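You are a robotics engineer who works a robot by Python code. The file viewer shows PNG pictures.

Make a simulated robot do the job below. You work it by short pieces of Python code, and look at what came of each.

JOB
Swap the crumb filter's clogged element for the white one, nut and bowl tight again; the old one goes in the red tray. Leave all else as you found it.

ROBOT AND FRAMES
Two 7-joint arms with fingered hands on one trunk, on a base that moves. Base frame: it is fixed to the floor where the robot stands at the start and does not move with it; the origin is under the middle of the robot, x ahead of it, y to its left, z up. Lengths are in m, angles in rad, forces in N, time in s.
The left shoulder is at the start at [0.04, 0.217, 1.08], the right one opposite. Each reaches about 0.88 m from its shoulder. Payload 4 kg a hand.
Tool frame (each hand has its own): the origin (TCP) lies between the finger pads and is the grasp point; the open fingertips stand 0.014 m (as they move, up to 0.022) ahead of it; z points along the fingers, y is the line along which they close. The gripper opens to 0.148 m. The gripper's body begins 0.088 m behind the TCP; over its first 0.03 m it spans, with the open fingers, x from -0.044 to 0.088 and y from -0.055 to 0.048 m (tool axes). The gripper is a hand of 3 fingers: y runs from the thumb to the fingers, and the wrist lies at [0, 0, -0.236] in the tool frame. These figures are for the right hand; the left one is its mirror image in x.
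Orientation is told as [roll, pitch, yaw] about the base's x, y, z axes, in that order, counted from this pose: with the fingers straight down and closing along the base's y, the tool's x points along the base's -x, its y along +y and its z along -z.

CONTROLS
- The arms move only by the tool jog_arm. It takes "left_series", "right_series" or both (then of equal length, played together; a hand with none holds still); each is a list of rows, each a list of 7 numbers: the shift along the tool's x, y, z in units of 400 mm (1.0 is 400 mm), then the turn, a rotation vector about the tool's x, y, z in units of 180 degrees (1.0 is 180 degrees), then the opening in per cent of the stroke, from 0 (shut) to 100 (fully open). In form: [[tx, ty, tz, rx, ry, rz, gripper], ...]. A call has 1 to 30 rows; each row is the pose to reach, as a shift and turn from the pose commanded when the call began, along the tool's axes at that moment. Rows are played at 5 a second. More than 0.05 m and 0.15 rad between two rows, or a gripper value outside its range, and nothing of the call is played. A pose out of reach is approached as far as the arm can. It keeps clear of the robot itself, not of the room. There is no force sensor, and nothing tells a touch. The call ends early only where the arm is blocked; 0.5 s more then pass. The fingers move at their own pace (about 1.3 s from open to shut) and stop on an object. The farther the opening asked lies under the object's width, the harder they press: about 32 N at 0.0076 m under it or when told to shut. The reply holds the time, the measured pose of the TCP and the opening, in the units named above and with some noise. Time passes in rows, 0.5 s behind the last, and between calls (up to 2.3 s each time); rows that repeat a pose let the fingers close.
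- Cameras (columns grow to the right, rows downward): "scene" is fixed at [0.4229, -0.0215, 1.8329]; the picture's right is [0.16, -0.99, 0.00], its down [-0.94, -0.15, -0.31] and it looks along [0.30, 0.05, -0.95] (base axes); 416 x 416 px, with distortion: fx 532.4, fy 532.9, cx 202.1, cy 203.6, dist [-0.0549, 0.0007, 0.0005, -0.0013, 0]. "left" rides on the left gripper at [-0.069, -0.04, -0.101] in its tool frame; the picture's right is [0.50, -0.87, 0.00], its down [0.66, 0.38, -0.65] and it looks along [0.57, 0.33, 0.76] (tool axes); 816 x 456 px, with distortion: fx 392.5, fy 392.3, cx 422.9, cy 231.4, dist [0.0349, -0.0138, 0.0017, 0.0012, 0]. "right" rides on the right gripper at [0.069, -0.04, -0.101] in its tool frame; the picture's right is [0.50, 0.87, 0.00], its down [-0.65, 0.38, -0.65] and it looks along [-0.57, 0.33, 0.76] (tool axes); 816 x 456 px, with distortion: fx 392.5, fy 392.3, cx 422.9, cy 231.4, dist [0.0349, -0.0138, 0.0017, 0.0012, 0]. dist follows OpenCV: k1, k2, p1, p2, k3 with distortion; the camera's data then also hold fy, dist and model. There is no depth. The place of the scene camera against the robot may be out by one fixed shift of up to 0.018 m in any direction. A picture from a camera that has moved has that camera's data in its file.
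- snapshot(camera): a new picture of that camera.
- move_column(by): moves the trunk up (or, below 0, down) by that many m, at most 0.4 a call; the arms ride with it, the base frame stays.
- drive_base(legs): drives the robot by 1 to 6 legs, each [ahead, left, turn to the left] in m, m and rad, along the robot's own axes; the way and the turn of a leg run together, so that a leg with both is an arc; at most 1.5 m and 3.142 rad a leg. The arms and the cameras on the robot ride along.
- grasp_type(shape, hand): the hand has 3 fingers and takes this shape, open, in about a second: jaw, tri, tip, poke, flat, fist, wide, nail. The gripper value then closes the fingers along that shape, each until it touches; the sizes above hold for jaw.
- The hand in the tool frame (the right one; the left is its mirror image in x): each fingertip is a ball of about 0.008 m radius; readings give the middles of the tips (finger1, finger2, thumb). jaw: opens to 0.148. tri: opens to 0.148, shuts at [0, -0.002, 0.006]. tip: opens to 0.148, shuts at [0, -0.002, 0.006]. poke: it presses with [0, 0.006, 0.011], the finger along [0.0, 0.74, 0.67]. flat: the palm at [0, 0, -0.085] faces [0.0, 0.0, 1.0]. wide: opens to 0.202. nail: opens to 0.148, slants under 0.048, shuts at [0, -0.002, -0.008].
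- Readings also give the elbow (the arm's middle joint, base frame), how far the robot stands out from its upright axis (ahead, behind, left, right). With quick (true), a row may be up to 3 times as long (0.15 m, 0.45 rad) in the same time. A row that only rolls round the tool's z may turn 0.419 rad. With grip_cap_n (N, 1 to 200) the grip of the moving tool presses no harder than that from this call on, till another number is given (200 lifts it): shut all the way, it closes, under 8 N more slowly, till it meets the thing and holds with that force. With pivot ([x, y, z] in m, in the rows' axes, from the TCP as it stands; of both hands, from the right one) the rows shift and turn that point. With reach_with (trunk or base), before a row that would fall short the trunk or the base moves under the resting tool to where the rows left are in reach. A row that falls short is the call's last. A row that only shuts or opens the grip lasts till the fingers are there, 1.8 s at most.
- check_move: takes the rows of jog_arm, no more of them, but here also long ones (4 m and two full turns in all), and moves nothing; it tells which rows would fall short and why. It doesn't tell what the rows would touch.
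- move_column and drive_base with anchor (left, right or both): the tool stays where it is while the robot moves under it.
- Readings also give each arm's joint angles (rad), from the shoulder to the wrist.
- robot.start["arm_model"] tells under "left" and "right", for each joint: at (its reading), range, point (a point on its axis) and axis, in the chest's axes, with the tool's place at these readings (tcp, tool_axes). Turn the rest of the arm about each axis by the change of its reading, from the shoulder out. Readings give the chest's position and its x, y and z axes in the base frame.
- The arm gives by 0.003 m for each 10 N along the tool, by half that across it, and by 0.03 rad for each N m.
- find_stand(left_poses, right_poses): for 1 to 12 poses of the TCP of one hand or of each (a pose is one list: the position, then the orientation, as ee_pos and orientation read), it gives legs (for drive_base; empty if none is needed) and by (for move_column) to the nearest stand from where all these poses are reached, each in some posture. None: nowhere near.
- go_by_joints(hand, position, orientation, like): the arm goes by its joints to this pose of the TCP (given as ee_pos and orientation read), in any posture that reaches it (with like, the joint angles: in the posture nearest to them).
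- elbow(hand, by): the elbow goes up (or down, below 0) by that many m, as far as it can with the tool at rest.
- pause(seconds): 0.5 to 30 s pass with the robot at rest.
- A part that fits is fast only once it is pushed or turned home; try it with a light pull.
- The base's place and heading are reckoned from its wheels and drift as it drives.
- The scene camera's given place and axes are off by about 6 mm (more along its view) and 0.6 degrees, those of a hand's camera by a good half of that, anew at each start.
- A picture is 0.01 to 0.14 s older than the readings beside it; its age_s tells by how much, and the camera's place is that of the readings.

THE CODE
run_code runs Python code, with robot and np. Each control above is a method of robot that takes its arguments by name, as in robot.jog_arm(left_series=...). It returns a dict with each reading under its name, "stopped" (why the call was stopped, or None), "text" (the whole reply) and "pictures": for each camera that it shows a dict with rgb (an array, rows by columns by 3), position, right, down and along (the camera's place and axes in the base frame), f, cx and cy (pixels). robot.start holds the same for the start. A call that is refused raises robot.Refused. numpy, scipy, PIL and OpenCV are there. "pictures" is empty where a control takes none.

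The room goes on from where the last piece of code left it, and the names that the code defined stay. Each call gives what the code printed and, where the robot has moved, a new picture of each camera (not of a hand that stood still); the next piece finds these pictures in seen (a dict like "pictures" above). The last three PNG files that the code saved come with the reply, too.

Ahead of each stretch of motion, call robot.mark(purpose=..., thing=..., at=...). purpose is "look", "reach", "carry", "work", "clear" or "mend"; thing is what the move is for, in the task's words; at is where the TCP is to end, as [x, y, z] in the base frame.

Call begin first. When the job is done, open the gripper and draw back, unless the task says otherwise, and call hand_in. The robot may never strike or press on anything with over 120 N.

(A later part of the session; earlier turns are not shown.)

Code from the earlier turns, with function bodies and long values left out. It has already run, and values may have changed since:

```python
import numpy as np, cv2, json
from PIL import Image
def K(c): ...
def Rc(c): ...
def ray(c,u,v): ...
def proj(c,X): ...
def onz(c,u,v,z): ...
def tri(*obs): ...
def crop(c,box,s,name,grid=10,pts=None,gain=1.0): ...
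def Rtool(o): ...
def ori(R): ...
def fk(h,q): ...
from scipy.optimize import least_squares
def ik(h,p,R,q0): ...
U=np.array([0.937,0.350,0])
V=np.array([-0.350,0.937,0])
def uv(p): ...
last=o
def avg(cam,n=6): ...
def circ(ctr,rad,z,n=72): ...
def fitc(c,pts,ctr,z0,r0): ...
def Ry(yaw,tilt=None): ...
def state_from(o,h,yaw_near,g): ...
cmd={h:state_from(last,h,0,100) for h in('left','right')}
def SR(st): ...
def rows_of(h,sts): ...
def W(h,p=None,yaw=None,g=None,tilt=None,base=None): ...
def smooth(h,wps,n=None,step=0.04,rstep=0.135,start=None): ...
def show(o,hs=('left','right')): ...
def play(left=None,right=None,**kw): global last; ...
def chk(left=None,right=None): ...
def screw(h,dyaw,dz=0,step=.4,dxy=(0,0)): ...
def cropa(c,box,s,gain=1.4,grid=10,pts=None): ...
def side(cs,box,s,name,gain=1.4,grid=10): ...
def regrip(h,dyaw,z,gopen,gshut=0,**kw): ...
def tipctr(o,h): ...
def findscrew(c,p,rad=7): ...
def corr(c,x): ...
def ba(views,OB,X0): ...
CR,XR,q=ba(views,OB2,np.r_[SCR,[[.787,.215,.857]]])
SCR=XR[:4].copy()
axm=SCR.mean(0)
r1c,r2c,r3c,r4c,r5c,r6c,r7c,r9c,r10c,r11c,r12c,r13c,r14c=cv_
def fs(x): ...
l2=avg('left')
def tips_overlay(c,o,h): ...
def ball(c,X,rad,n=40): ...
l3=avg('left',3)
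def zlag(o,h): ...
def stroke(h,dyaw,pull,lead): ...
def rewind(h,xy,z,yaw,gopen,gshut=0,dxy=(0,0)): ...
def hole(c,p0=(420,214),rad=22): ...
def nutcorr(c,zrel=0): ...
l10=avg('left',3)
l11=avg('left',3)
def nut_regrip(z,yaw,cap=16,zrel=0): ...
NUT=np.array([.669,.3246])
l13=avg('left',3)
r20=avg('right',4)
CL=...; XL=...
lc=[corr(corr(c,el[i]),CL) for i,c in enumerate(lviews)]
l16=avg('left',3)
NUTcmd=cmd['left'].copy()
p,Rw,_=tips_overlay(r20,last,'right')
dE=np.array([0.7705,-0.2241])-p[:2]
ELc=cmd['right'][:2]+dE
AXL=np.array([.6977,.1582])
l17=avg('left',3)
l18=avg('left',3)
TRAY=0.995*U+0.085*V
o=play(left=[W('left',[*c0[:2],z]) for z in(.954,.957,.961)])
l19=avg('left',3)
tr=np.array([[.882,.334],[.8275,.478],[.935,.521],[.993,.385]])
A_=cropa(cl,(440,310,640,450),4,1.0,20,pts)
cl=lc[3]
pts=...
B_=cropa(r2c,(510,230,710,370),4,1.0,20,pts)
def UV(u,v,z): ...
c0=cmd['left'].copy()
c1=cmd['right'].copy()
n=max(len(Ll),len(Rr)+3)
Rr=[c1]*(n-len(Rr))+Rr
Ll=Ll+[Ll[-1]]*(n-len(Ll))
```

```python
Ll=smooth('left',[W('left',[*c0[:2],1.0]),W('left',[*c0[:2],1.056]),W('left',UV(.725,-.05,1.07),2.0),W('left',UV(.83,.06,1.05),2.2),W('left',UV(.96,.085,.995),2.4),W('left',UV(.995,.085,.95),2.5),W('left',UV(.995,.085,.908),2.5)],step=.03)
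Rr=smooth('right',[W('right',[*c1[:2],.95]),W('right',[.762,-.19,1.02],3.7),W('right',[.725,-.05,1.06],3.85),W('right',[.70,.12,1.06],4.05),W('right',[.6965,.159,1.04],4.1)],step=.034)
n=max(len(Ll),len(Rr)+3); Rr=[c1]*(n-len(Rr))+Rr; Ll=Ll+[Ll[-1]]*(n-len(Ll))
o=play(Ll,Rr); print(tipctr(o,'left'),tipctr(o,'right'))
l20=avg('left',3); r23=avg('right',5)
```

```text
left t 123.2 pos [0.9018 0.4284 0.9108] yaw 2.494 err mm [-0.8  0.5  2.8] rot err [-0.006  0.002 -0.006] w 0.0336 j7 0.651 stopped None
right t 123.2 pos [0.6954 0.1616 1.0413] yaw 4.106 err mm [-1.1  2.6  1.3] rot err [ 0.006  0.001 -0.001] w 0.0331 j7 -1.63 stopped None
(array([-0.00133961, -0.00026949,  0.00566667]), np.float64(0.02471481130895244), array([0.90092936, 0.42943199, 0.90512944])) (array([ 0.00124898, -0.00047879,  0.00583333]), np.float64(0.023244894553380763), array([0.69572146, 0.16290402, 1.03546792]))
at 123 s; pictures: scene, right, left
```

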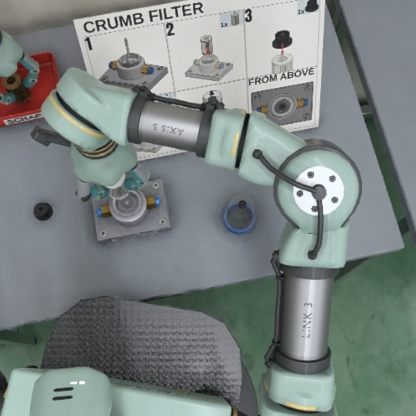

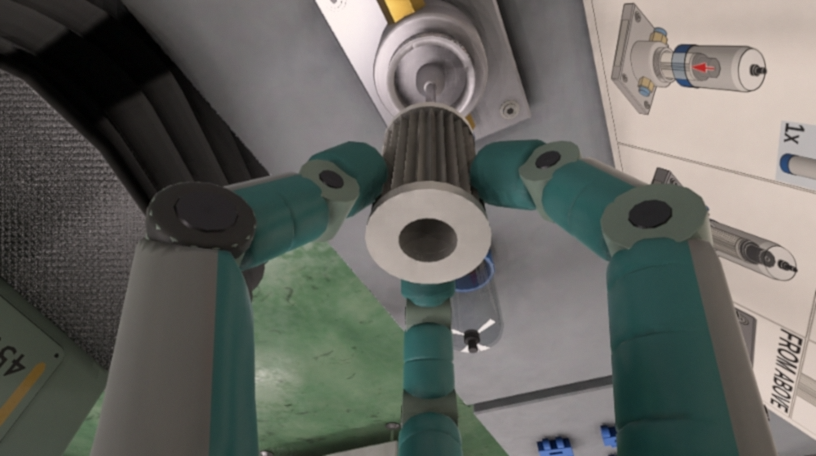

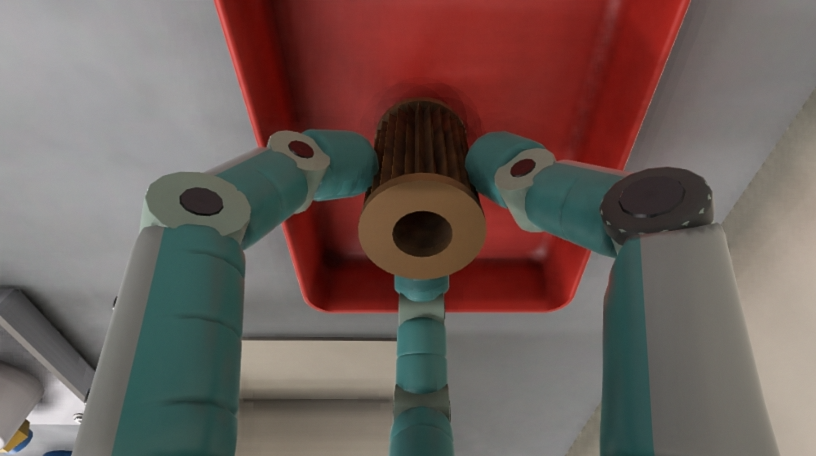

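```python
print(hole(l20,(421,233),35),hole(l19,(421,233),35),l20['position'])
c=corr(r23,CR)
for k in range(4):
    pp=proj(c,SCR[k])[0]; print(k,pp.round(1),findscrew(c,pp))
p,Rw,_=tips_overlay(r23,last,'right'); print(p,Rw[:,2])
A_=cropa(l20,(340,50,500,300),4,1.8)
B_=cropa(c,(350,0,510,300),4,1.3,pts=np.r_[proj(c,circ(axm,.0334,.9073)),proj(c,[[*axm[:2],z] for z in np.arange(.905,.98,.005)])])
Image.fromarray(np.hstack([np.pad(A_,((0,200),(0,0),(0,0))),B_])).save('a.png')
```

```text
(array([421.41401274, 233.10730034]), np.int32(2041)) (array([422.25866496, 233.34017972]), np.int32(1558)) [0.869  0.5006 1.0129]
0 [415.3 151.5] None
1 [331.4  -1.6] None
2 [509.2 111.2] (np.float64(509.88495221861166), np.float64(110.81038059089248), np.float32(47.87881))
3 [447.1 -70.2] None
[0.69558231 0.15922704 1.04057592] [-0.00113176  0.00302376 -0.99987384]
at 123 s; pictures: a.png
```

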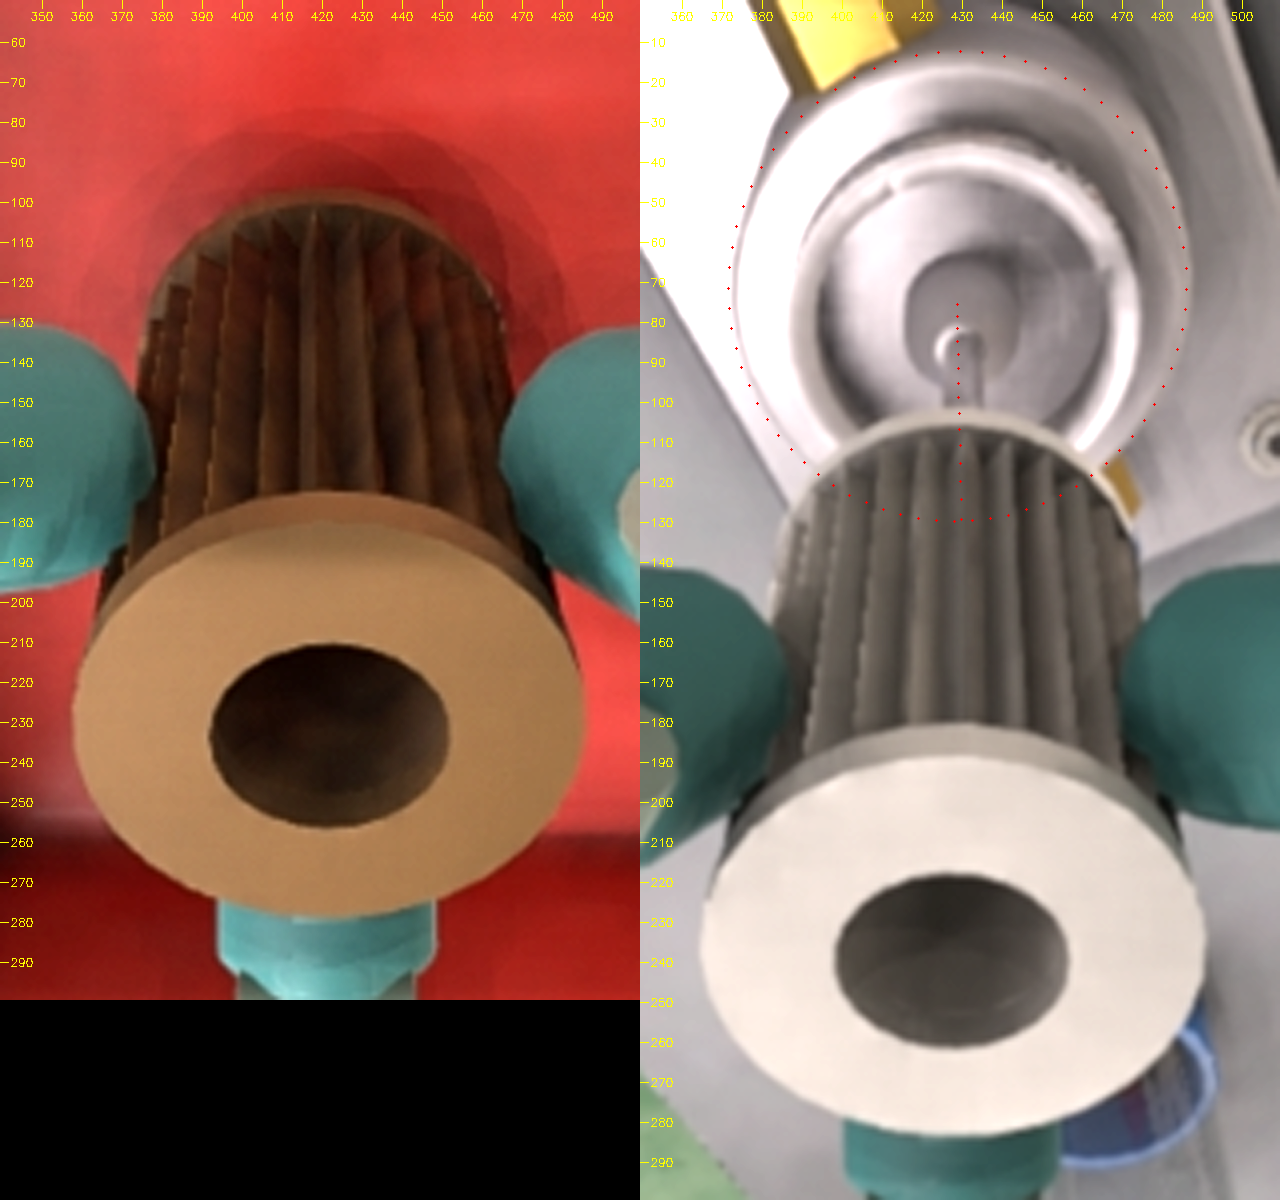

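```python
def fit3(c,pts,rad,x0):
    f=lambda x:[np.linalg.norm(onz(c,*p,x[2])[:2]-x[:2])-rad for p in pts]
    qq=least_squares(f,x0); return qq.x,np.abs(qq.fun).max()
top,_=fit3(c,[(364.7,234),(491,236),(428,188.5),(428,283.5),(381,204),(475,204),(383,270),(473,270)],.0191,[.696,.159,1.05]); print(top.round(4),_)
zb=top[2]-.0585
f=lambda x:[np.linalg.norm(onz(c,*p,zb)[:2]-x)-.0191 for p in[(430,101.3),(405,108),(455,108),(390,123),(470,124)]]
print('bottom',least_squares(f,top[:2]).x.round(4),zb,'axis',axm.round(4))
hd,_=fit3(c,[(373,72),(487.5,70),(430,13),(390,29),(470,28),(385,108)],.0334,[.696,.159,.907]);print(hd.round(4),_)
```

```text
[0.6955 0.1598 1.0537] 0.00017384360794086076
bottom [0.6965 0.1598] 0.9952021572560039 axis [0.6967 0.1577 0.877 ]
[0.6975 0.1577 0.9077] 0.00028593663475101616
at 123 s; pictures: none, as the robot has not moved
```

```python
robot.mark(purpose="carry",thing="white element",at=[.6967,.158,0.951])
xy=cmd['right'][:2]+[.001,-.002]
Rr=[W('right',[*xy,z]) for z in(1.033,1.018,1.0,.983,.972)]
Ll=[W('left',UV(.995,.085,z)) for z in(.905,.902,.8995)]
o=play(Ll,Rr); print(tipctr(o,'right'))
l21=avg('left',3); r24=avg('right',5); c=corr(r24,CR)
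print(hole(l21,(421,233),35),l21['position'])
for k in range(4):
    pp=proj(c,SCR[k])[0]; print(k,pp.round(1),findscrew(c,pp))
A_=cropa(l21,(340,50,500,300),4,1.8)
B_=cropa(c,(345,0,515,300),4,1.3,pts=np.r_[proj(c,circ(axm,.0334,.9073)),proj(c,[[*axm[:2],z] for z in np.arange(.905,.98,.005)])])
Image.fromarray(np.hstack([np.pad(A_,((0,200),(0,0),(0,0))),B_])).save('a.png')
```

```text
left t 125.4 pos [0.9022 0.4278 0.8999] yaw 2.494 err mm [-0.4 -0.1  0.4] rot err [-0.006  0.002 -0.006] w 0.0333 j7 0.661 stopped None
right t 125.4 pos [0.696  0.1562 0.9716] yaw 4.106 err mm [-1.5 -0.8 -0.4] rot err [ 0.006  0.002 -0.002] w 0.0337 j7 -1.491 stopped None
(array([ 0.00061849, -0.00062379,  0.00556667]), np.float64(0.023581906173979077), array([0.69584925, 0.15707741, 0.96603521]))
(array([421.53447433, 233.50513447]), np.int32(2045)) [0.8691 0.5007 1.0017]
0 [411.6 201.4] None
1 [300.3  20.4] (np.float64(302.73089022430287), np.float64(20.925142967294036), np.float32(45.351425))
2 [528.1 155.9] None
3 [451.8 -69. ] None
at 125 s; pictures: scene, right, left, a.png
```

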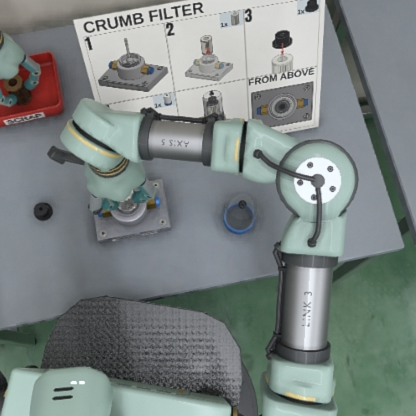

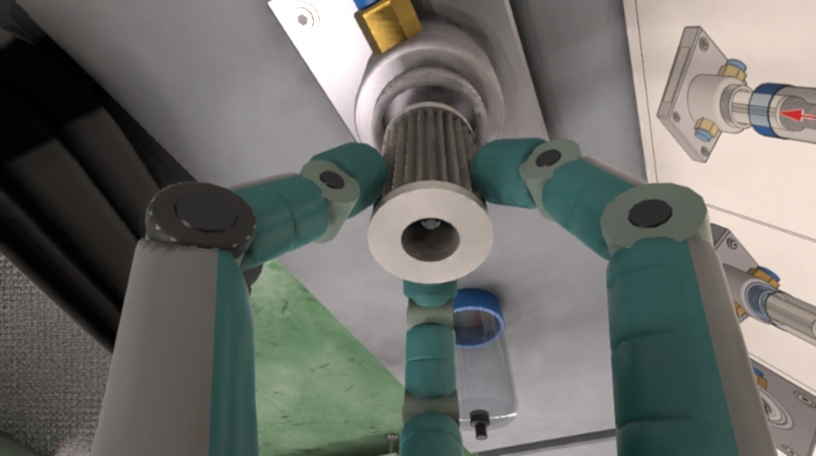

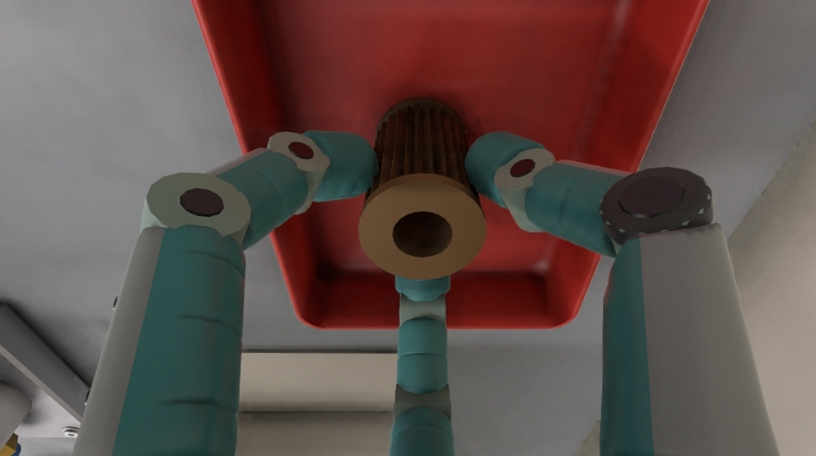

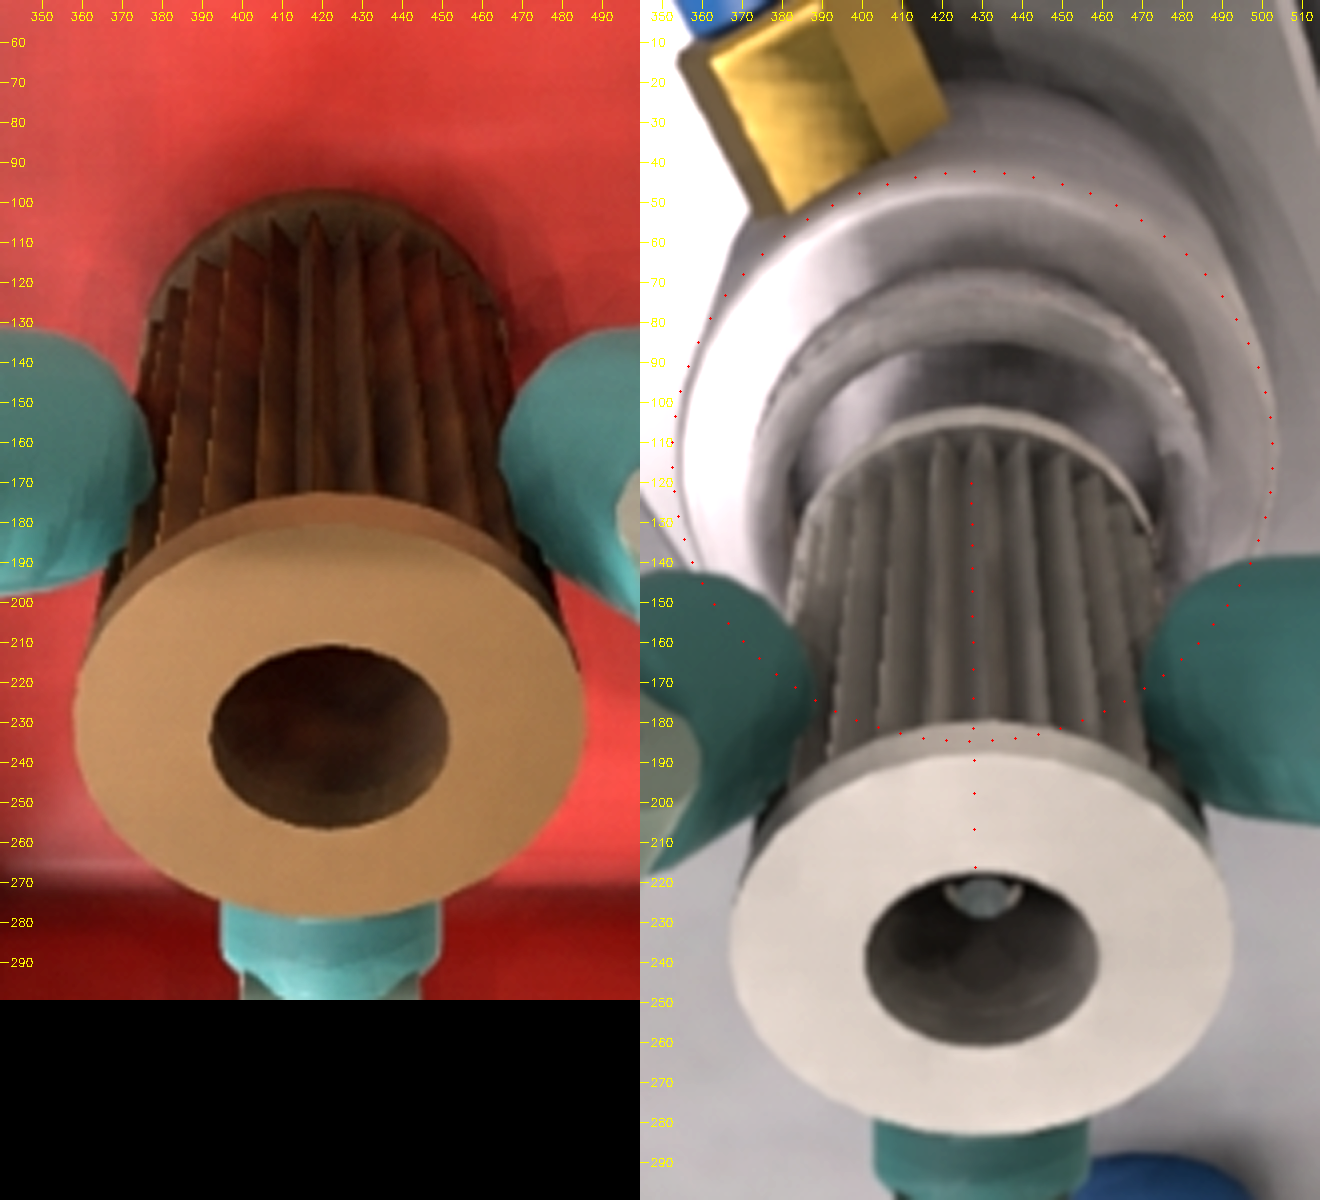

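```python
top,_=fit3(c,[(366.8,234),(493,236),(430,187.8),(430,283.2),(383,203.5),(477,203.5)],.0191,[.696,.159,1.05]); print(top.round(4),_)
zb=top[2]-.0585
f=lambda x:[np.linalg.norm(onz(c,*p,zb)[:2]-x)-.0191 for p in[(430,101),(405,107.5),(455,107.5),(390,122),(470,123)]]
bot=least_squares(f,top[:2]).x
f=lambda x:[np.linalg.norm(onz(c,*p,.9073)[:2]-x)-.0334 for p in[(355,112),(504.5,110),(430,43),(380,60),(481,60)]]
hd=least_squares(f,top[:2]).x; print(bot.round(4),hd.round(4),zb)
d=np.clip(hd-bot,-.0015,.0015); xy=cmd['right'][:2]+d
Rr=[W('right',[*xy,z]) for z in(.968,.962,.957,.953,.9495)]
Ll=[W('left',UV(.995,.085,.8985),g=42)]*5
o=play(Ll,Rr); print(tipctr(o,'right'),zlag(o,'right')[0])
r25=avg('right',5); l22=avg('left',3)
Image.fromarray(np.hstack([cropa(l18,(335,20,515,300),4,1.5),cropa(r25,(340,20,520,300),4,1.3)])).save('a.png')
```

```text
[0.7005 0.2163 1.0732] 2.1948092648882422e-10
[0.7026 0.2281] [0.7017 0.203 ] 1.0147038813340983
left t 126.7 pos [0.9025 0.4279 0.8994] yaw 2.494 err mm [-0.1  0.   0.9] rot err [-0.006  0.002 -0.006] w 0.0612 j7 0.66 stopped None
right t 126.7 pos [0.695  0.1565 0.9518] yaw 4.105 err mm [-1.5  1.   2.3] rot err [ 0.005  0.004 -0.001] w 0.0336 j7 -1.454 stopped None
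(array([ 0.00078477, -0.00071822,  0.0055    ]), np.float64(0.023491759434315744), array([0.69486145, 0.15757862, 0.94630463])) 0.002994857984999988
at 127 s; pictures: scene, right, left, a.png
```

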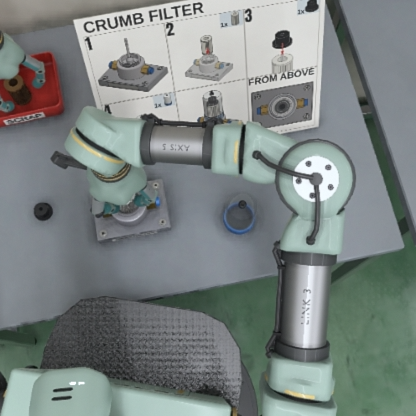

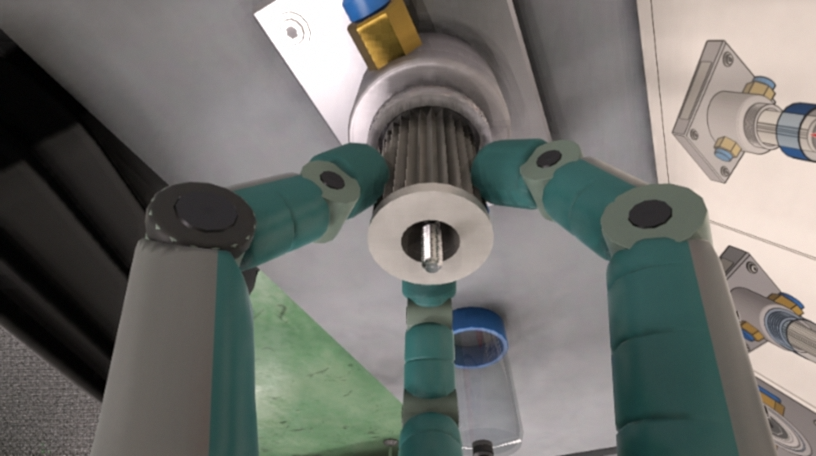

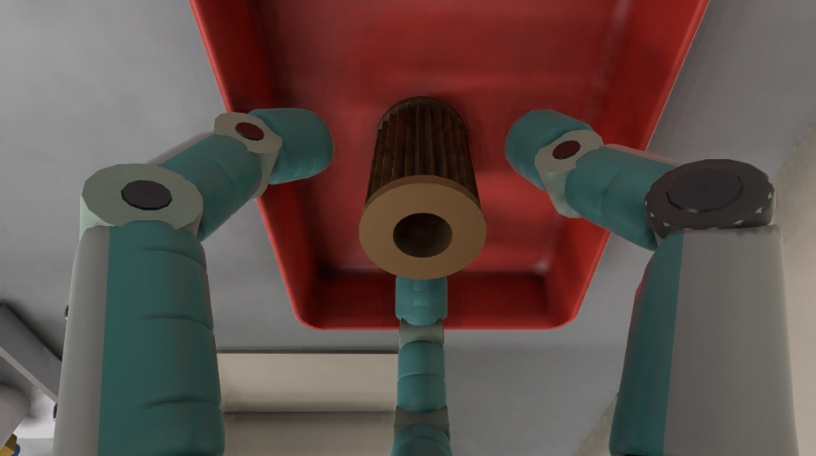

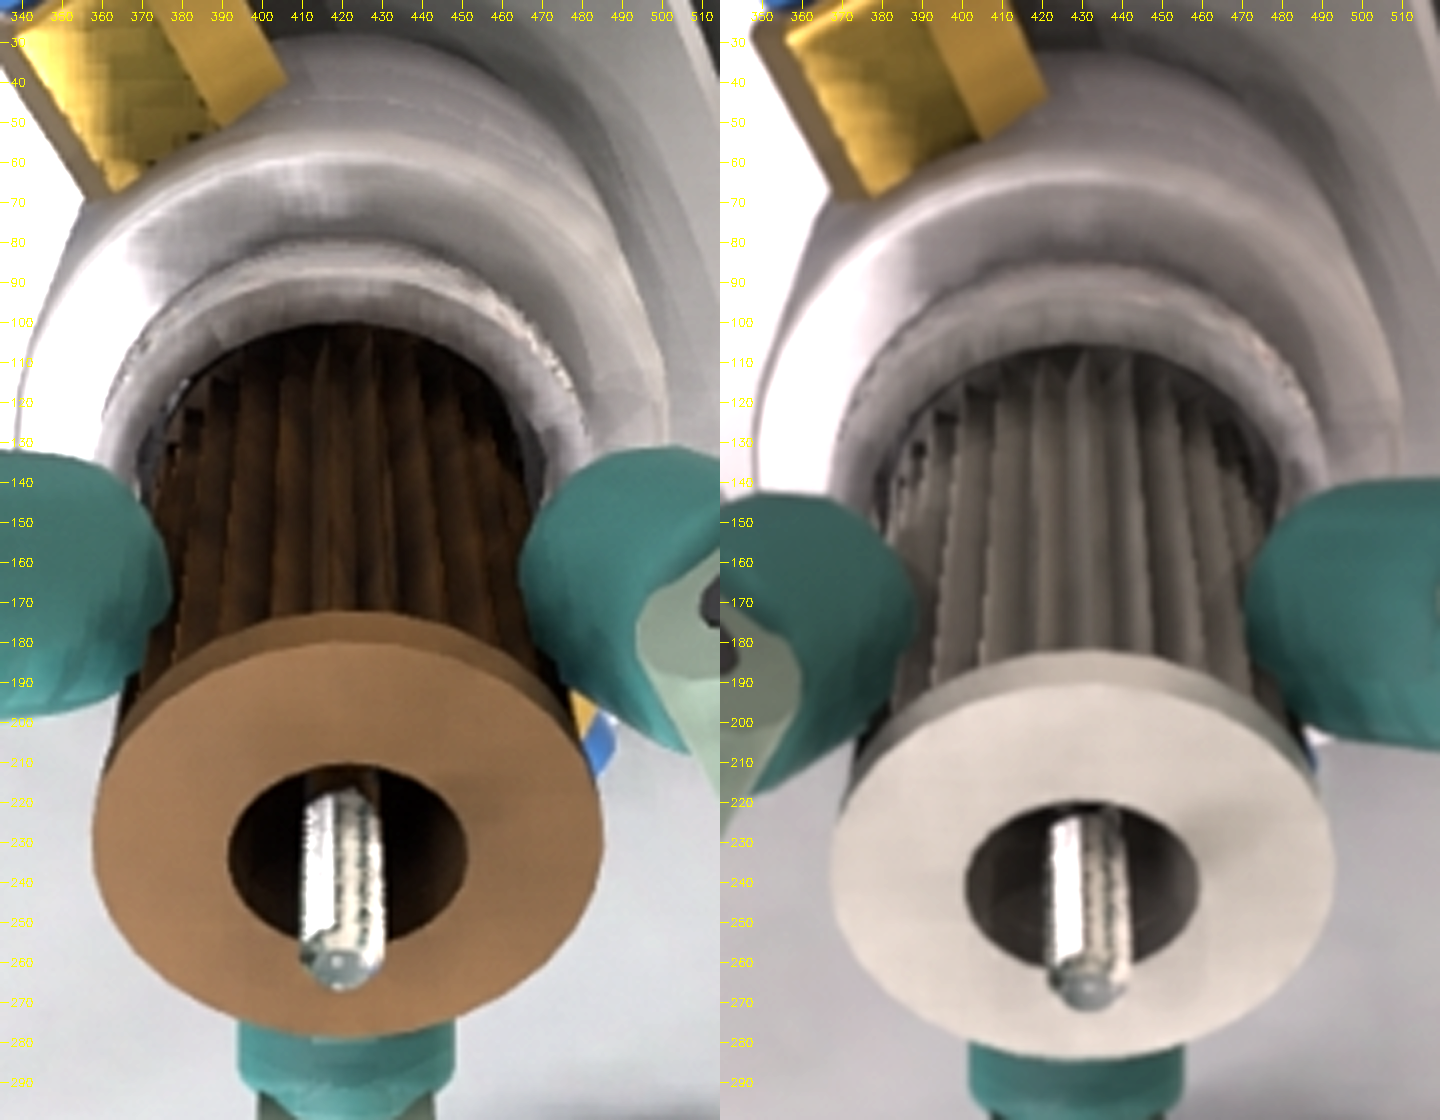

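```python
xy=cmd['right'][:2]+[.0009,.0015]
robot.mark(purpose="clear",thing="white element",at=[.6967,.158,1.02])
o=play(right=[W('right',[*xy,.9495]),W('right',[*xy,.951],g=42),W('right',[*xy,.951],g=42)])
r26=avg('right',5)
Image.fromarray(np.hstack([cropa(l17,(335,20,515,300),4,1.5),cropa(r26,(340,20,520,300),4,1.3)])).save('a.png')
```

```text
right t 127.9 pos [0.6962 0.1561 0.9512] yaw 4.106 err mm [-1.2 -0.9  0.2] rot err [0.006 0.004 0.001] w 0.0602 j7 -1.459 stopped None
at 128 s; pictures: scene, right, a.png
```

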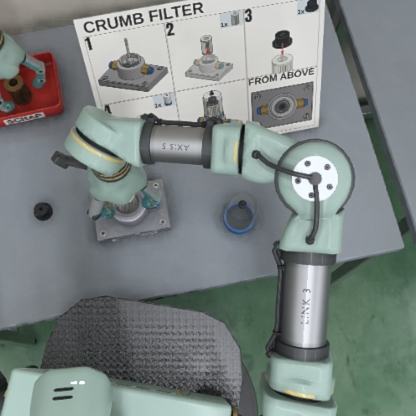

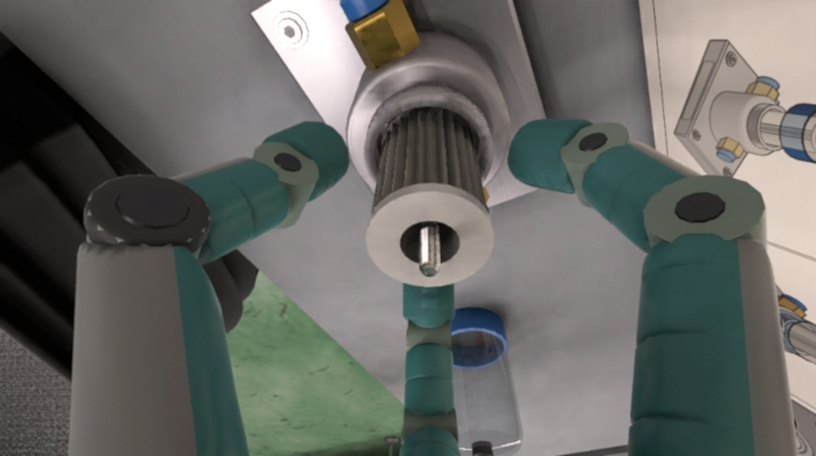

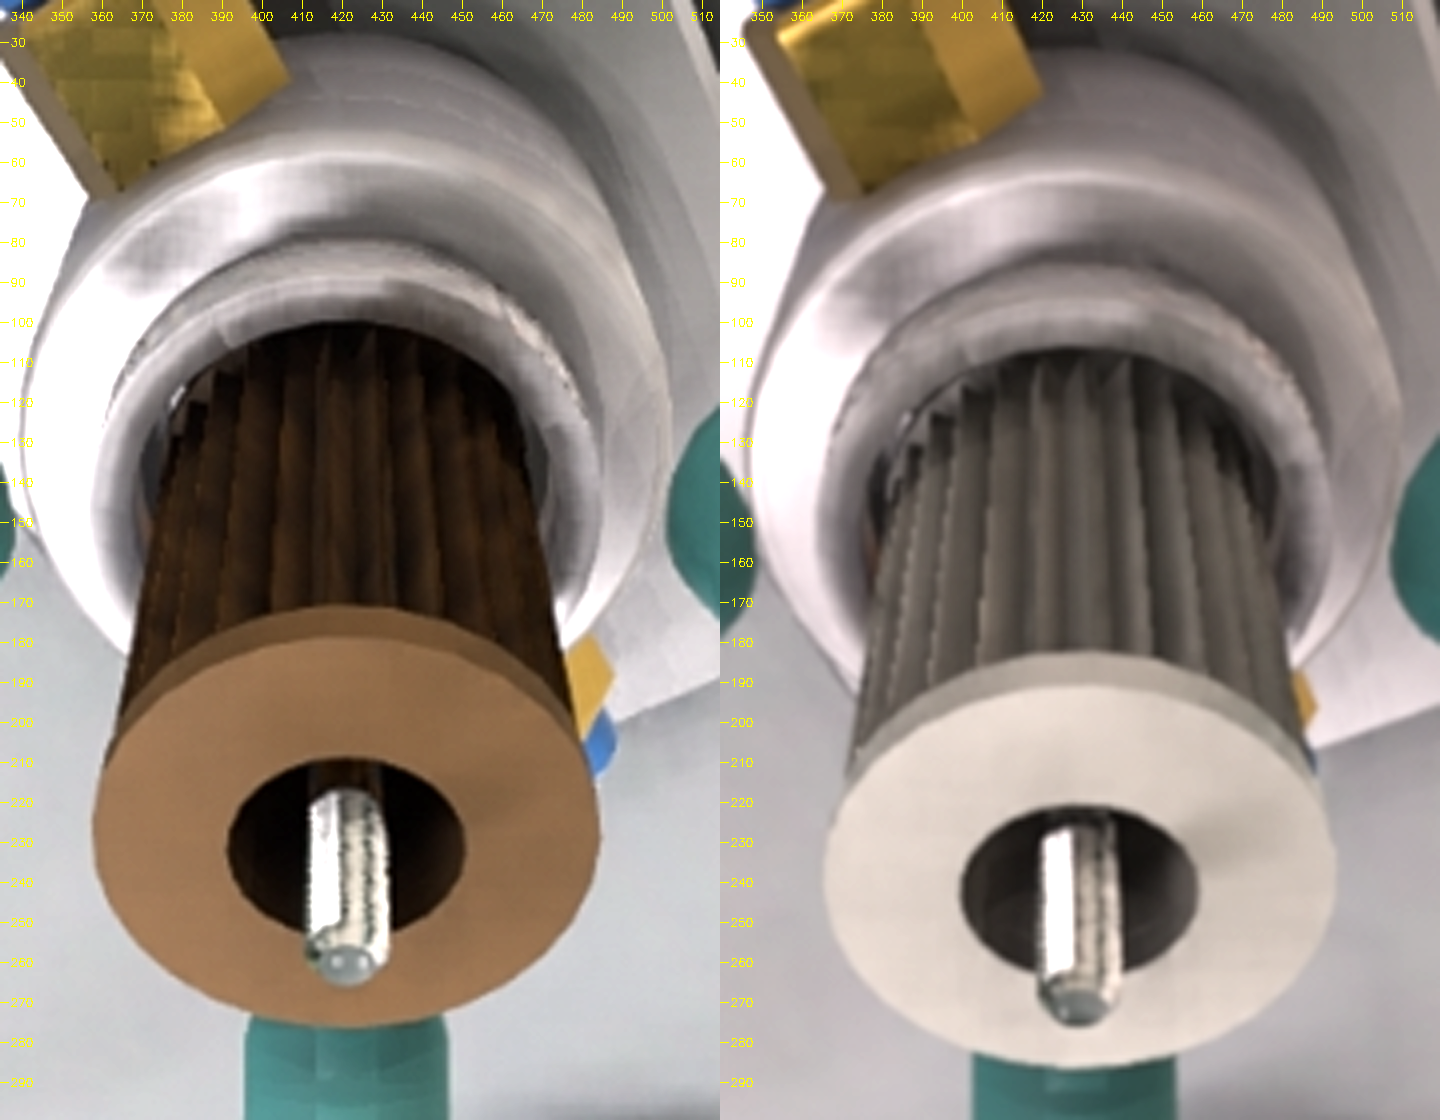

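```python
BW=np.array([.7172,-.0468])
NT=NUTcmd[:2].copy()
robot.mark(purpose="reach",thing="nut",at=[*NT,0.869])
c0=cmd['left'].copy(); c1=cmd['right'].copy()
Ll=smooth('left',[W('left',[*c0[:2],.945]),W('left',[.87,.413,.972],2.62,38),W('left',[.73,.35,.95],3.1,32),W('left',[*NT,.905],3.3,30),W('left',[*NT,.872],3.3,30)],step=.033)
Rr=smooth('right',[W('right',[*c1[:2],1.0]),W('right',[.699,.125,1.022],4.25,46),W('right',[.712,.0,1.015],4.85,55),W('right',[*BW,.98],5.1,55),W('right',[*BW,.9165],5.1,55)],step=.033)
for a in Rr: print(a.round(3))
chk(Ll,Rr)
o=play(Ll,Rr)
l23=avg('left',3); r27=avg('right',3); print(hole(l23))
```

```text
[ 0.697  0.157  0.966  4.1    0.     0.    42.   ]
[ 0.697  0.157  0.997  4.1    0.     0.    42.   ]
[ 0.698  0.138  1.019  4.191  0.     0.    44.554]
[ 0.7    0.111  1.022  4.316  0.     0.    47.383]
[ 0.702  0.084  1.021  4.442  0.     0.    49.999]
[ 0.705  0.057  1.02   4.568  0.     0.    52.339]
[7.0800e-01 3.1000e-02 1.0180e+00 4.6940e+00 0.0000e+00 0.0000e+00
 5.4099e+01]
[7.1100e-01 6.0000e-03 1.0160e+00 4.8200e+00 0.0000e+00 0.0000e+00
 5.4964e+01]
[ 7.140e-01 -1.800e-02  1.009e+00  4.946e+00  0.000e+00  0.000e+00
  5.500e+01]
[ 7.17e-01 -4.10e-02  9.92e-01  5.07e+00  0.00e+00  0.00e+00  5.50e+01]
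[ 7.17e-01 -4.70e-02  9.63e-01  5.10e+00  0.00e+00  0.00e+00  5.50e+01]
[ 7.17e-01 -4.70e-02  9.32e-01  5.10e+00  0.00e+00  0.00e+00  5.50e+01]
[ 7.17e-01 -4.70e-02  9.16e-01  5.10e+00  0.00e+00  0.00e+00  5.50e+01]
every row is in reach
left fingertips at the last pose, as now bent (base frame): [[0.638, 0.3, 0.866], [0.706, 0.311, 0.866], [0.663, 0.364, 0.866]]
right fingertips at the last pose, as now bent (base frame): [[0.722, -0.01, 0.91], [0.745, -0.07, 0.91], [0.682, -0.062, 0.91]]
left t 131.5 pos [0.6674 0.3246 0.8734] yaw 3.300 err mm [-1.6  0.   1.4] rot err [ 0.     0.006 -0.006] w 0.0434 j7 2.295 stopped None
right t 131.5 pos [ 0.7177 -0.0484  0.9175] yaw 5.097 err mm [ 0.5 -1.6  1. ] rot err [-0.003  0.001  0.001] w 0.0802 j7 -2.632 stopped None
(array([424.90869565, 213.2       ]), np.int32(230))
at 132 s; pictures: scene, right, left
```

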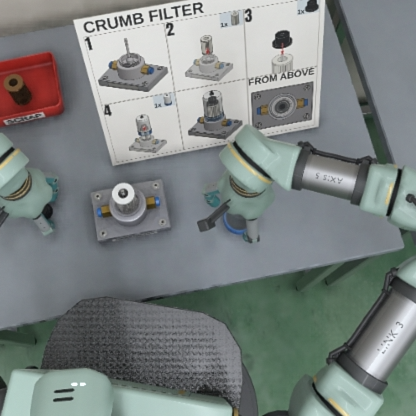

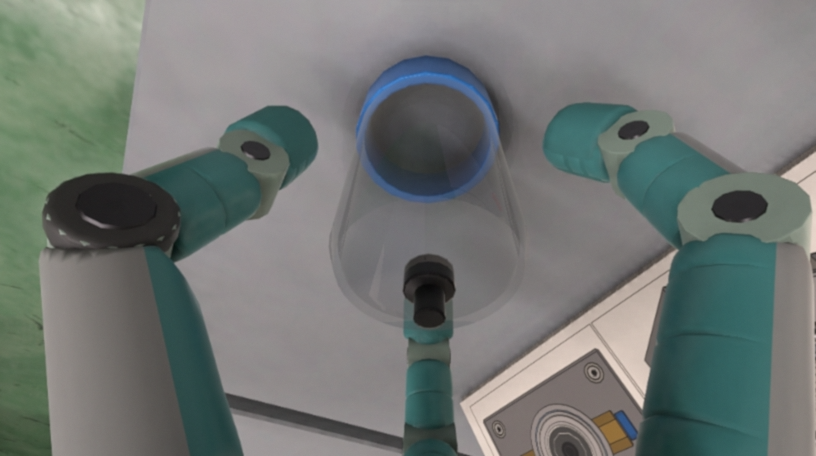

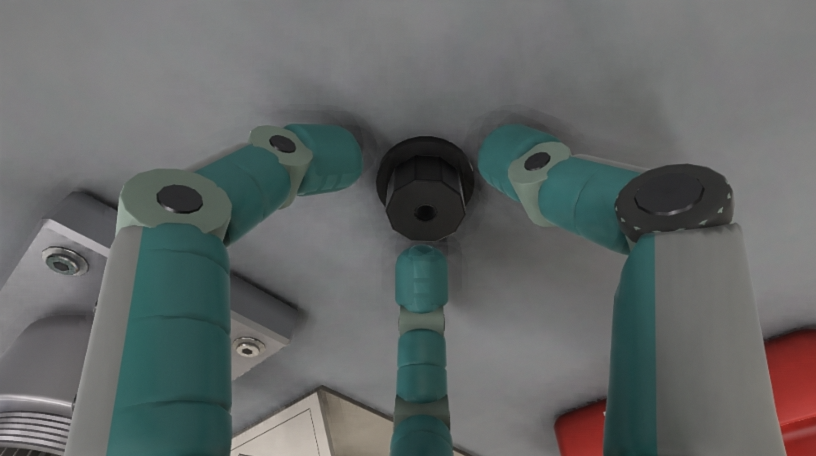

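```python
X,e_=tri((corr(l16,CL),*hole(l16)[0]),(corr(l23,CL),*hole(l23)[0])); print(X,e_)
p,Rw,_=tips_overlay(l23,last,'left'); print(p, X-p)
for cc in(l3,l10,l11):
    pp,Rw_,_=tips_overlay(cc,last,'left'); o_,d_=ray(corr(cc,CL),*hole(cc)[0]); 
    # height of the hole over the TCP if it lies on the tool axis
    t=np.linalg.lstsq(np.c_[d_,Rw_[:,2]],pp-o_,rcond=None)[0]; print('nominal',t)
side([l2,l23,l16],(360,110,490,260),4,'a.png',2.2)
```

```text
[0.66931415 0.32542846 0.86993559] [0.0008, 0.0008]
[0.66728318 0.32473389 0.87077724] [ 0.00203097  0.00069457 -0.00084166]
nominal [0.12648163 0.00208293]
nominal [0.12693659 0.00149748]
nominal [0.127268   0.00107583]
at 132 s; pictures: a.png
```

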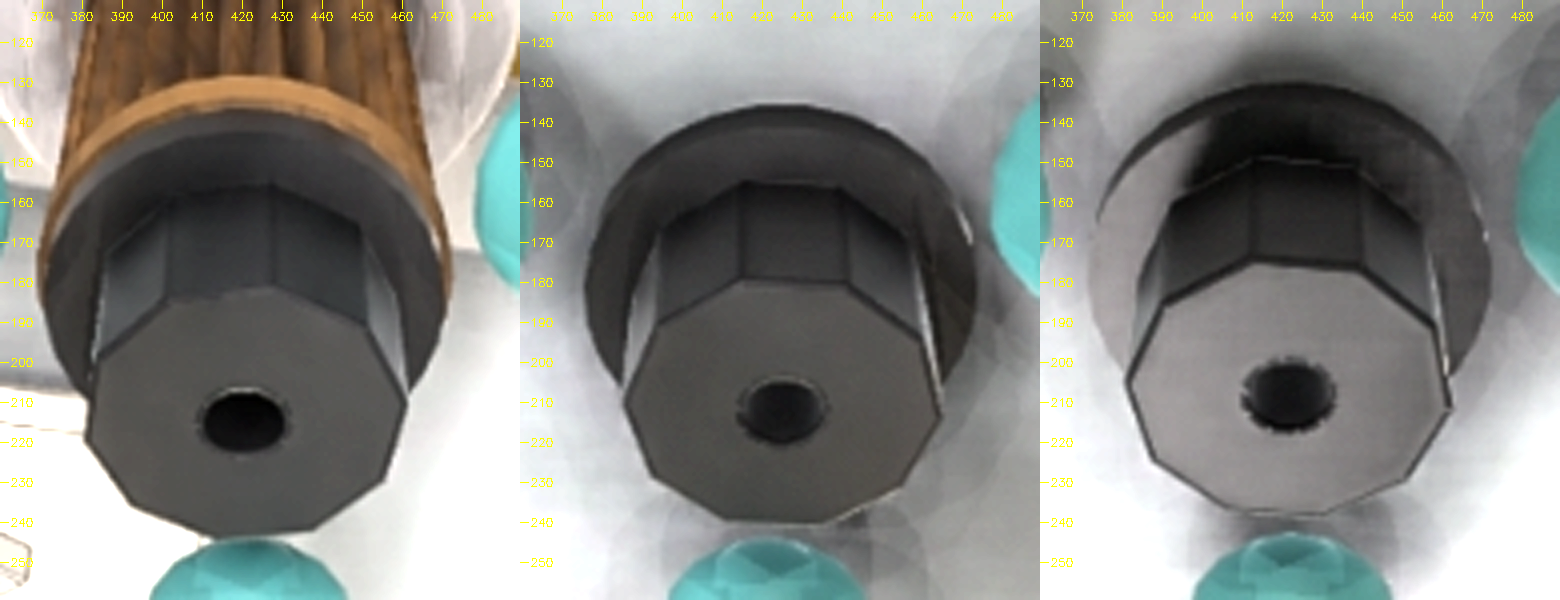

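```python
p=cmd['left'][:3]+[.0016,.0008,-.0022]
o=play(left=[W('left',p),W('left',p,g=0)],grip_cap_n=16); print(tipctr(o,'left'),o['left_fingertips'])
l24=avg('left',3); print(hole(l24))
robot.mark(purpose="carry",thing="nut",at=[.6962,.1584,0.989])
AXL=np.array([.6977,.1584])
Ll=smooth('left',[W('left',[*p[:2],.905]),W('left',[.678,.285,.995],3.45),W('left',[.694,.185,1.028],3.75),W('left',[*AXL,1.008],3.85)],step=.03)
for a in Ll: print(a[:4].round(3))
o=play(left=Ll); print(tipctr(o,'left'))
l25=avg('left',5); print(hole(l25))
side([l13,l25],(340,20,500,260),5,'a.png',1.5)
```

```text
left t 133.1 pos [0.6707 0.327  0.871 ] yaw 3.298 err mm [0.1 1.6 1.2] rot err [-0.002  0.006 -0.006] w 0.0211 j7 2.285 stopped None
(array([0.00045614, 0.0030067 , 0.0053    ]), np.float64(0.017908531356140994), array([0.67165206, 0.32413324, 0.86568836])) [[-0.0159, 0.0103, 0.0058], [0.0169, 0.0101, 0.0049], [0.0002, -0.0149, 0.0052]]
(array([411.57264957, 217.76068376]), np.int32(234))
[0.671 0.325 0.884 3.3  ]
[0.671 0.325 0.912 3.301]
[0.672 0.319 0.939 3.324]
[0.674 0.308 0.964 3.366]
[0.677 0.293 0.987 3.423]
[0.68  0.271 1.004 3.494]
[0.685 0.246 1.015 3.567]
[0.689 0.22  1.023 3.643]
[0.693 0.192 1.028 3.725]
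[0.696 0.168 1.018 3.813]
[0.698 0.158 1.008 3.85 ]
left t 136.3 pos [0.6979 0.1582 1.0063] yaw 3.846 err mm [ 0.2 -0.2 -1.7] rot err [-0.004 -0.001 -0.005] w 0.0197 j7 2.941 stopped None
(array([0.00045388, 0.00263588, 0.00576667]), np.float64(0.01806067721274599), array([0.6999812 , 0.1564794 , 1.00054531]))
(array([411.50207469, 216.24481328]), np.int32(241))
at 136 s; pictures: scene, left, a.png
```

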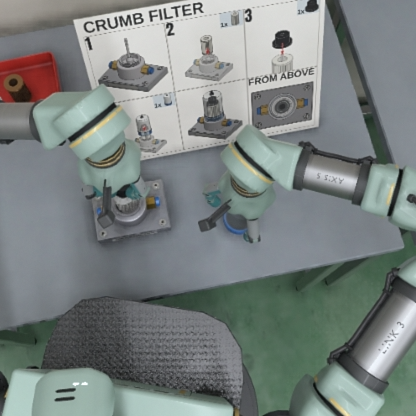

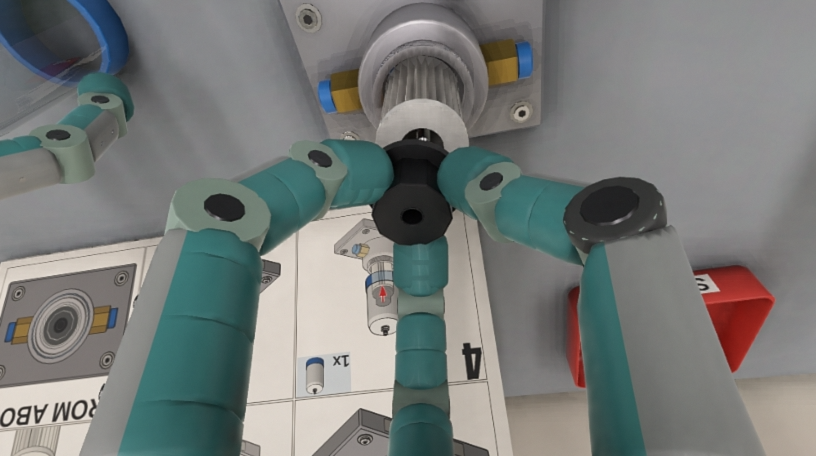

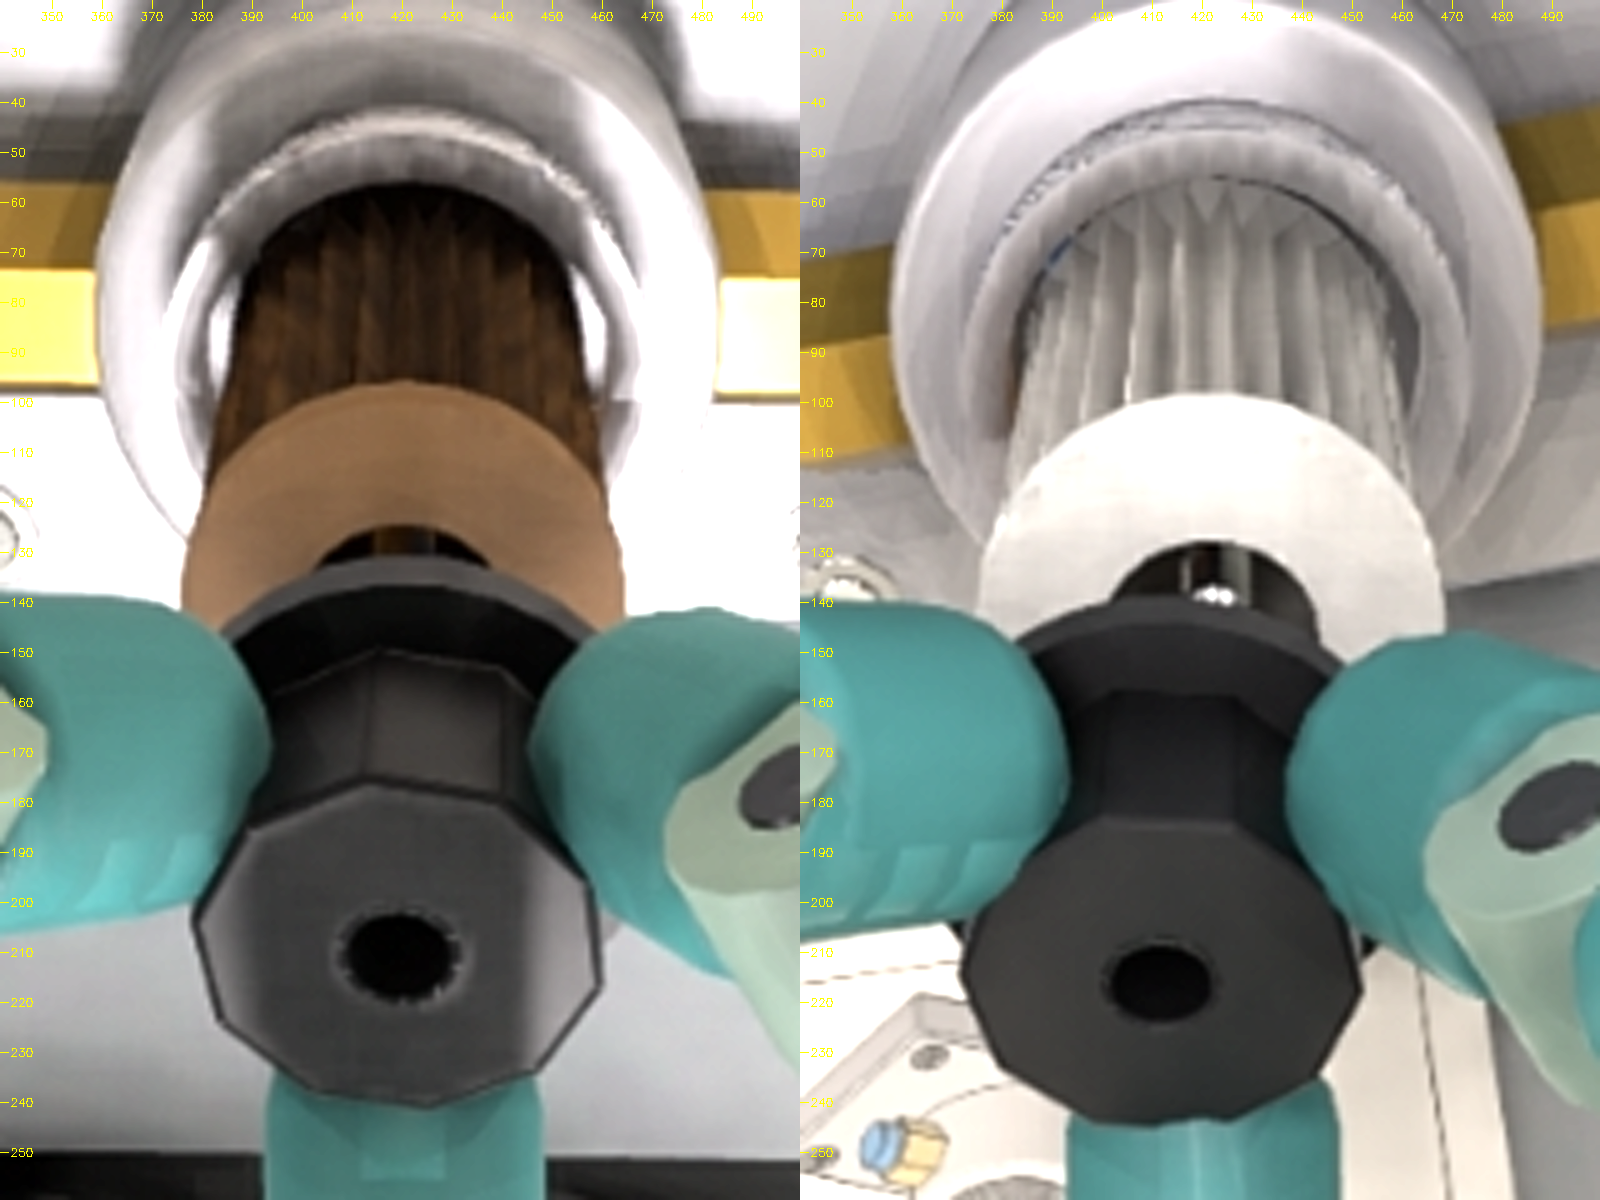

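```python
l26=avg('left',6); print(l26['position'],l25['position'],hole(l26))
def refine(c,CC,XS):
    c=corr(c,CC); ob=[]
    for k in range(4):
        f=findscrew(c,proj(c,XS[k])[0],5)
        if f is not None and f[2]>22: ob.append((k,f[0],f[1]))
    def f(x):
        cc=corr(c,x); return np.r_[np.ravel([(proj(cc,XS[k])[0]-[u,v])/.25 for k,u,v in ob]),x[:3]/.001,x[3:]/.003]
    q=least_squares(f,np.zeros(6),x_scale=1e-3); print('screws',[b[0] for b in ob],q.x.round(4),(q.fun[:-6]*.25).round(2))
    return corr(c,q.x)
cl=refine(l26,CL,XL); axl=XL.mean(0)
side([l2,l26],(365,170,470,255),8,'a.png',2.5,5)
crop(cl,(345,10,505,170),6,'b.png',gain=1.0,pts=np.r_[proj(cl,circ(axl,.0334,.9045)),proj(cl,circ(axl,.0191,.9612)),proj(cl,[[*axl[:2],z] for z in np.arange(.95,.98,.002)])])
```

```text
[0.618  0.1418 1.1067] [0.618  0.1418 1.1067] (array([411.51239669, 216.21487603]), np.int32(242))
screws [0, 3] [ 0.0004 -0.0001  0.      0.0001  0.0008  0.0004] [ 0.01 -0.    0.   -0.  ]
at 136 s; pictures: a.png, b.png
```

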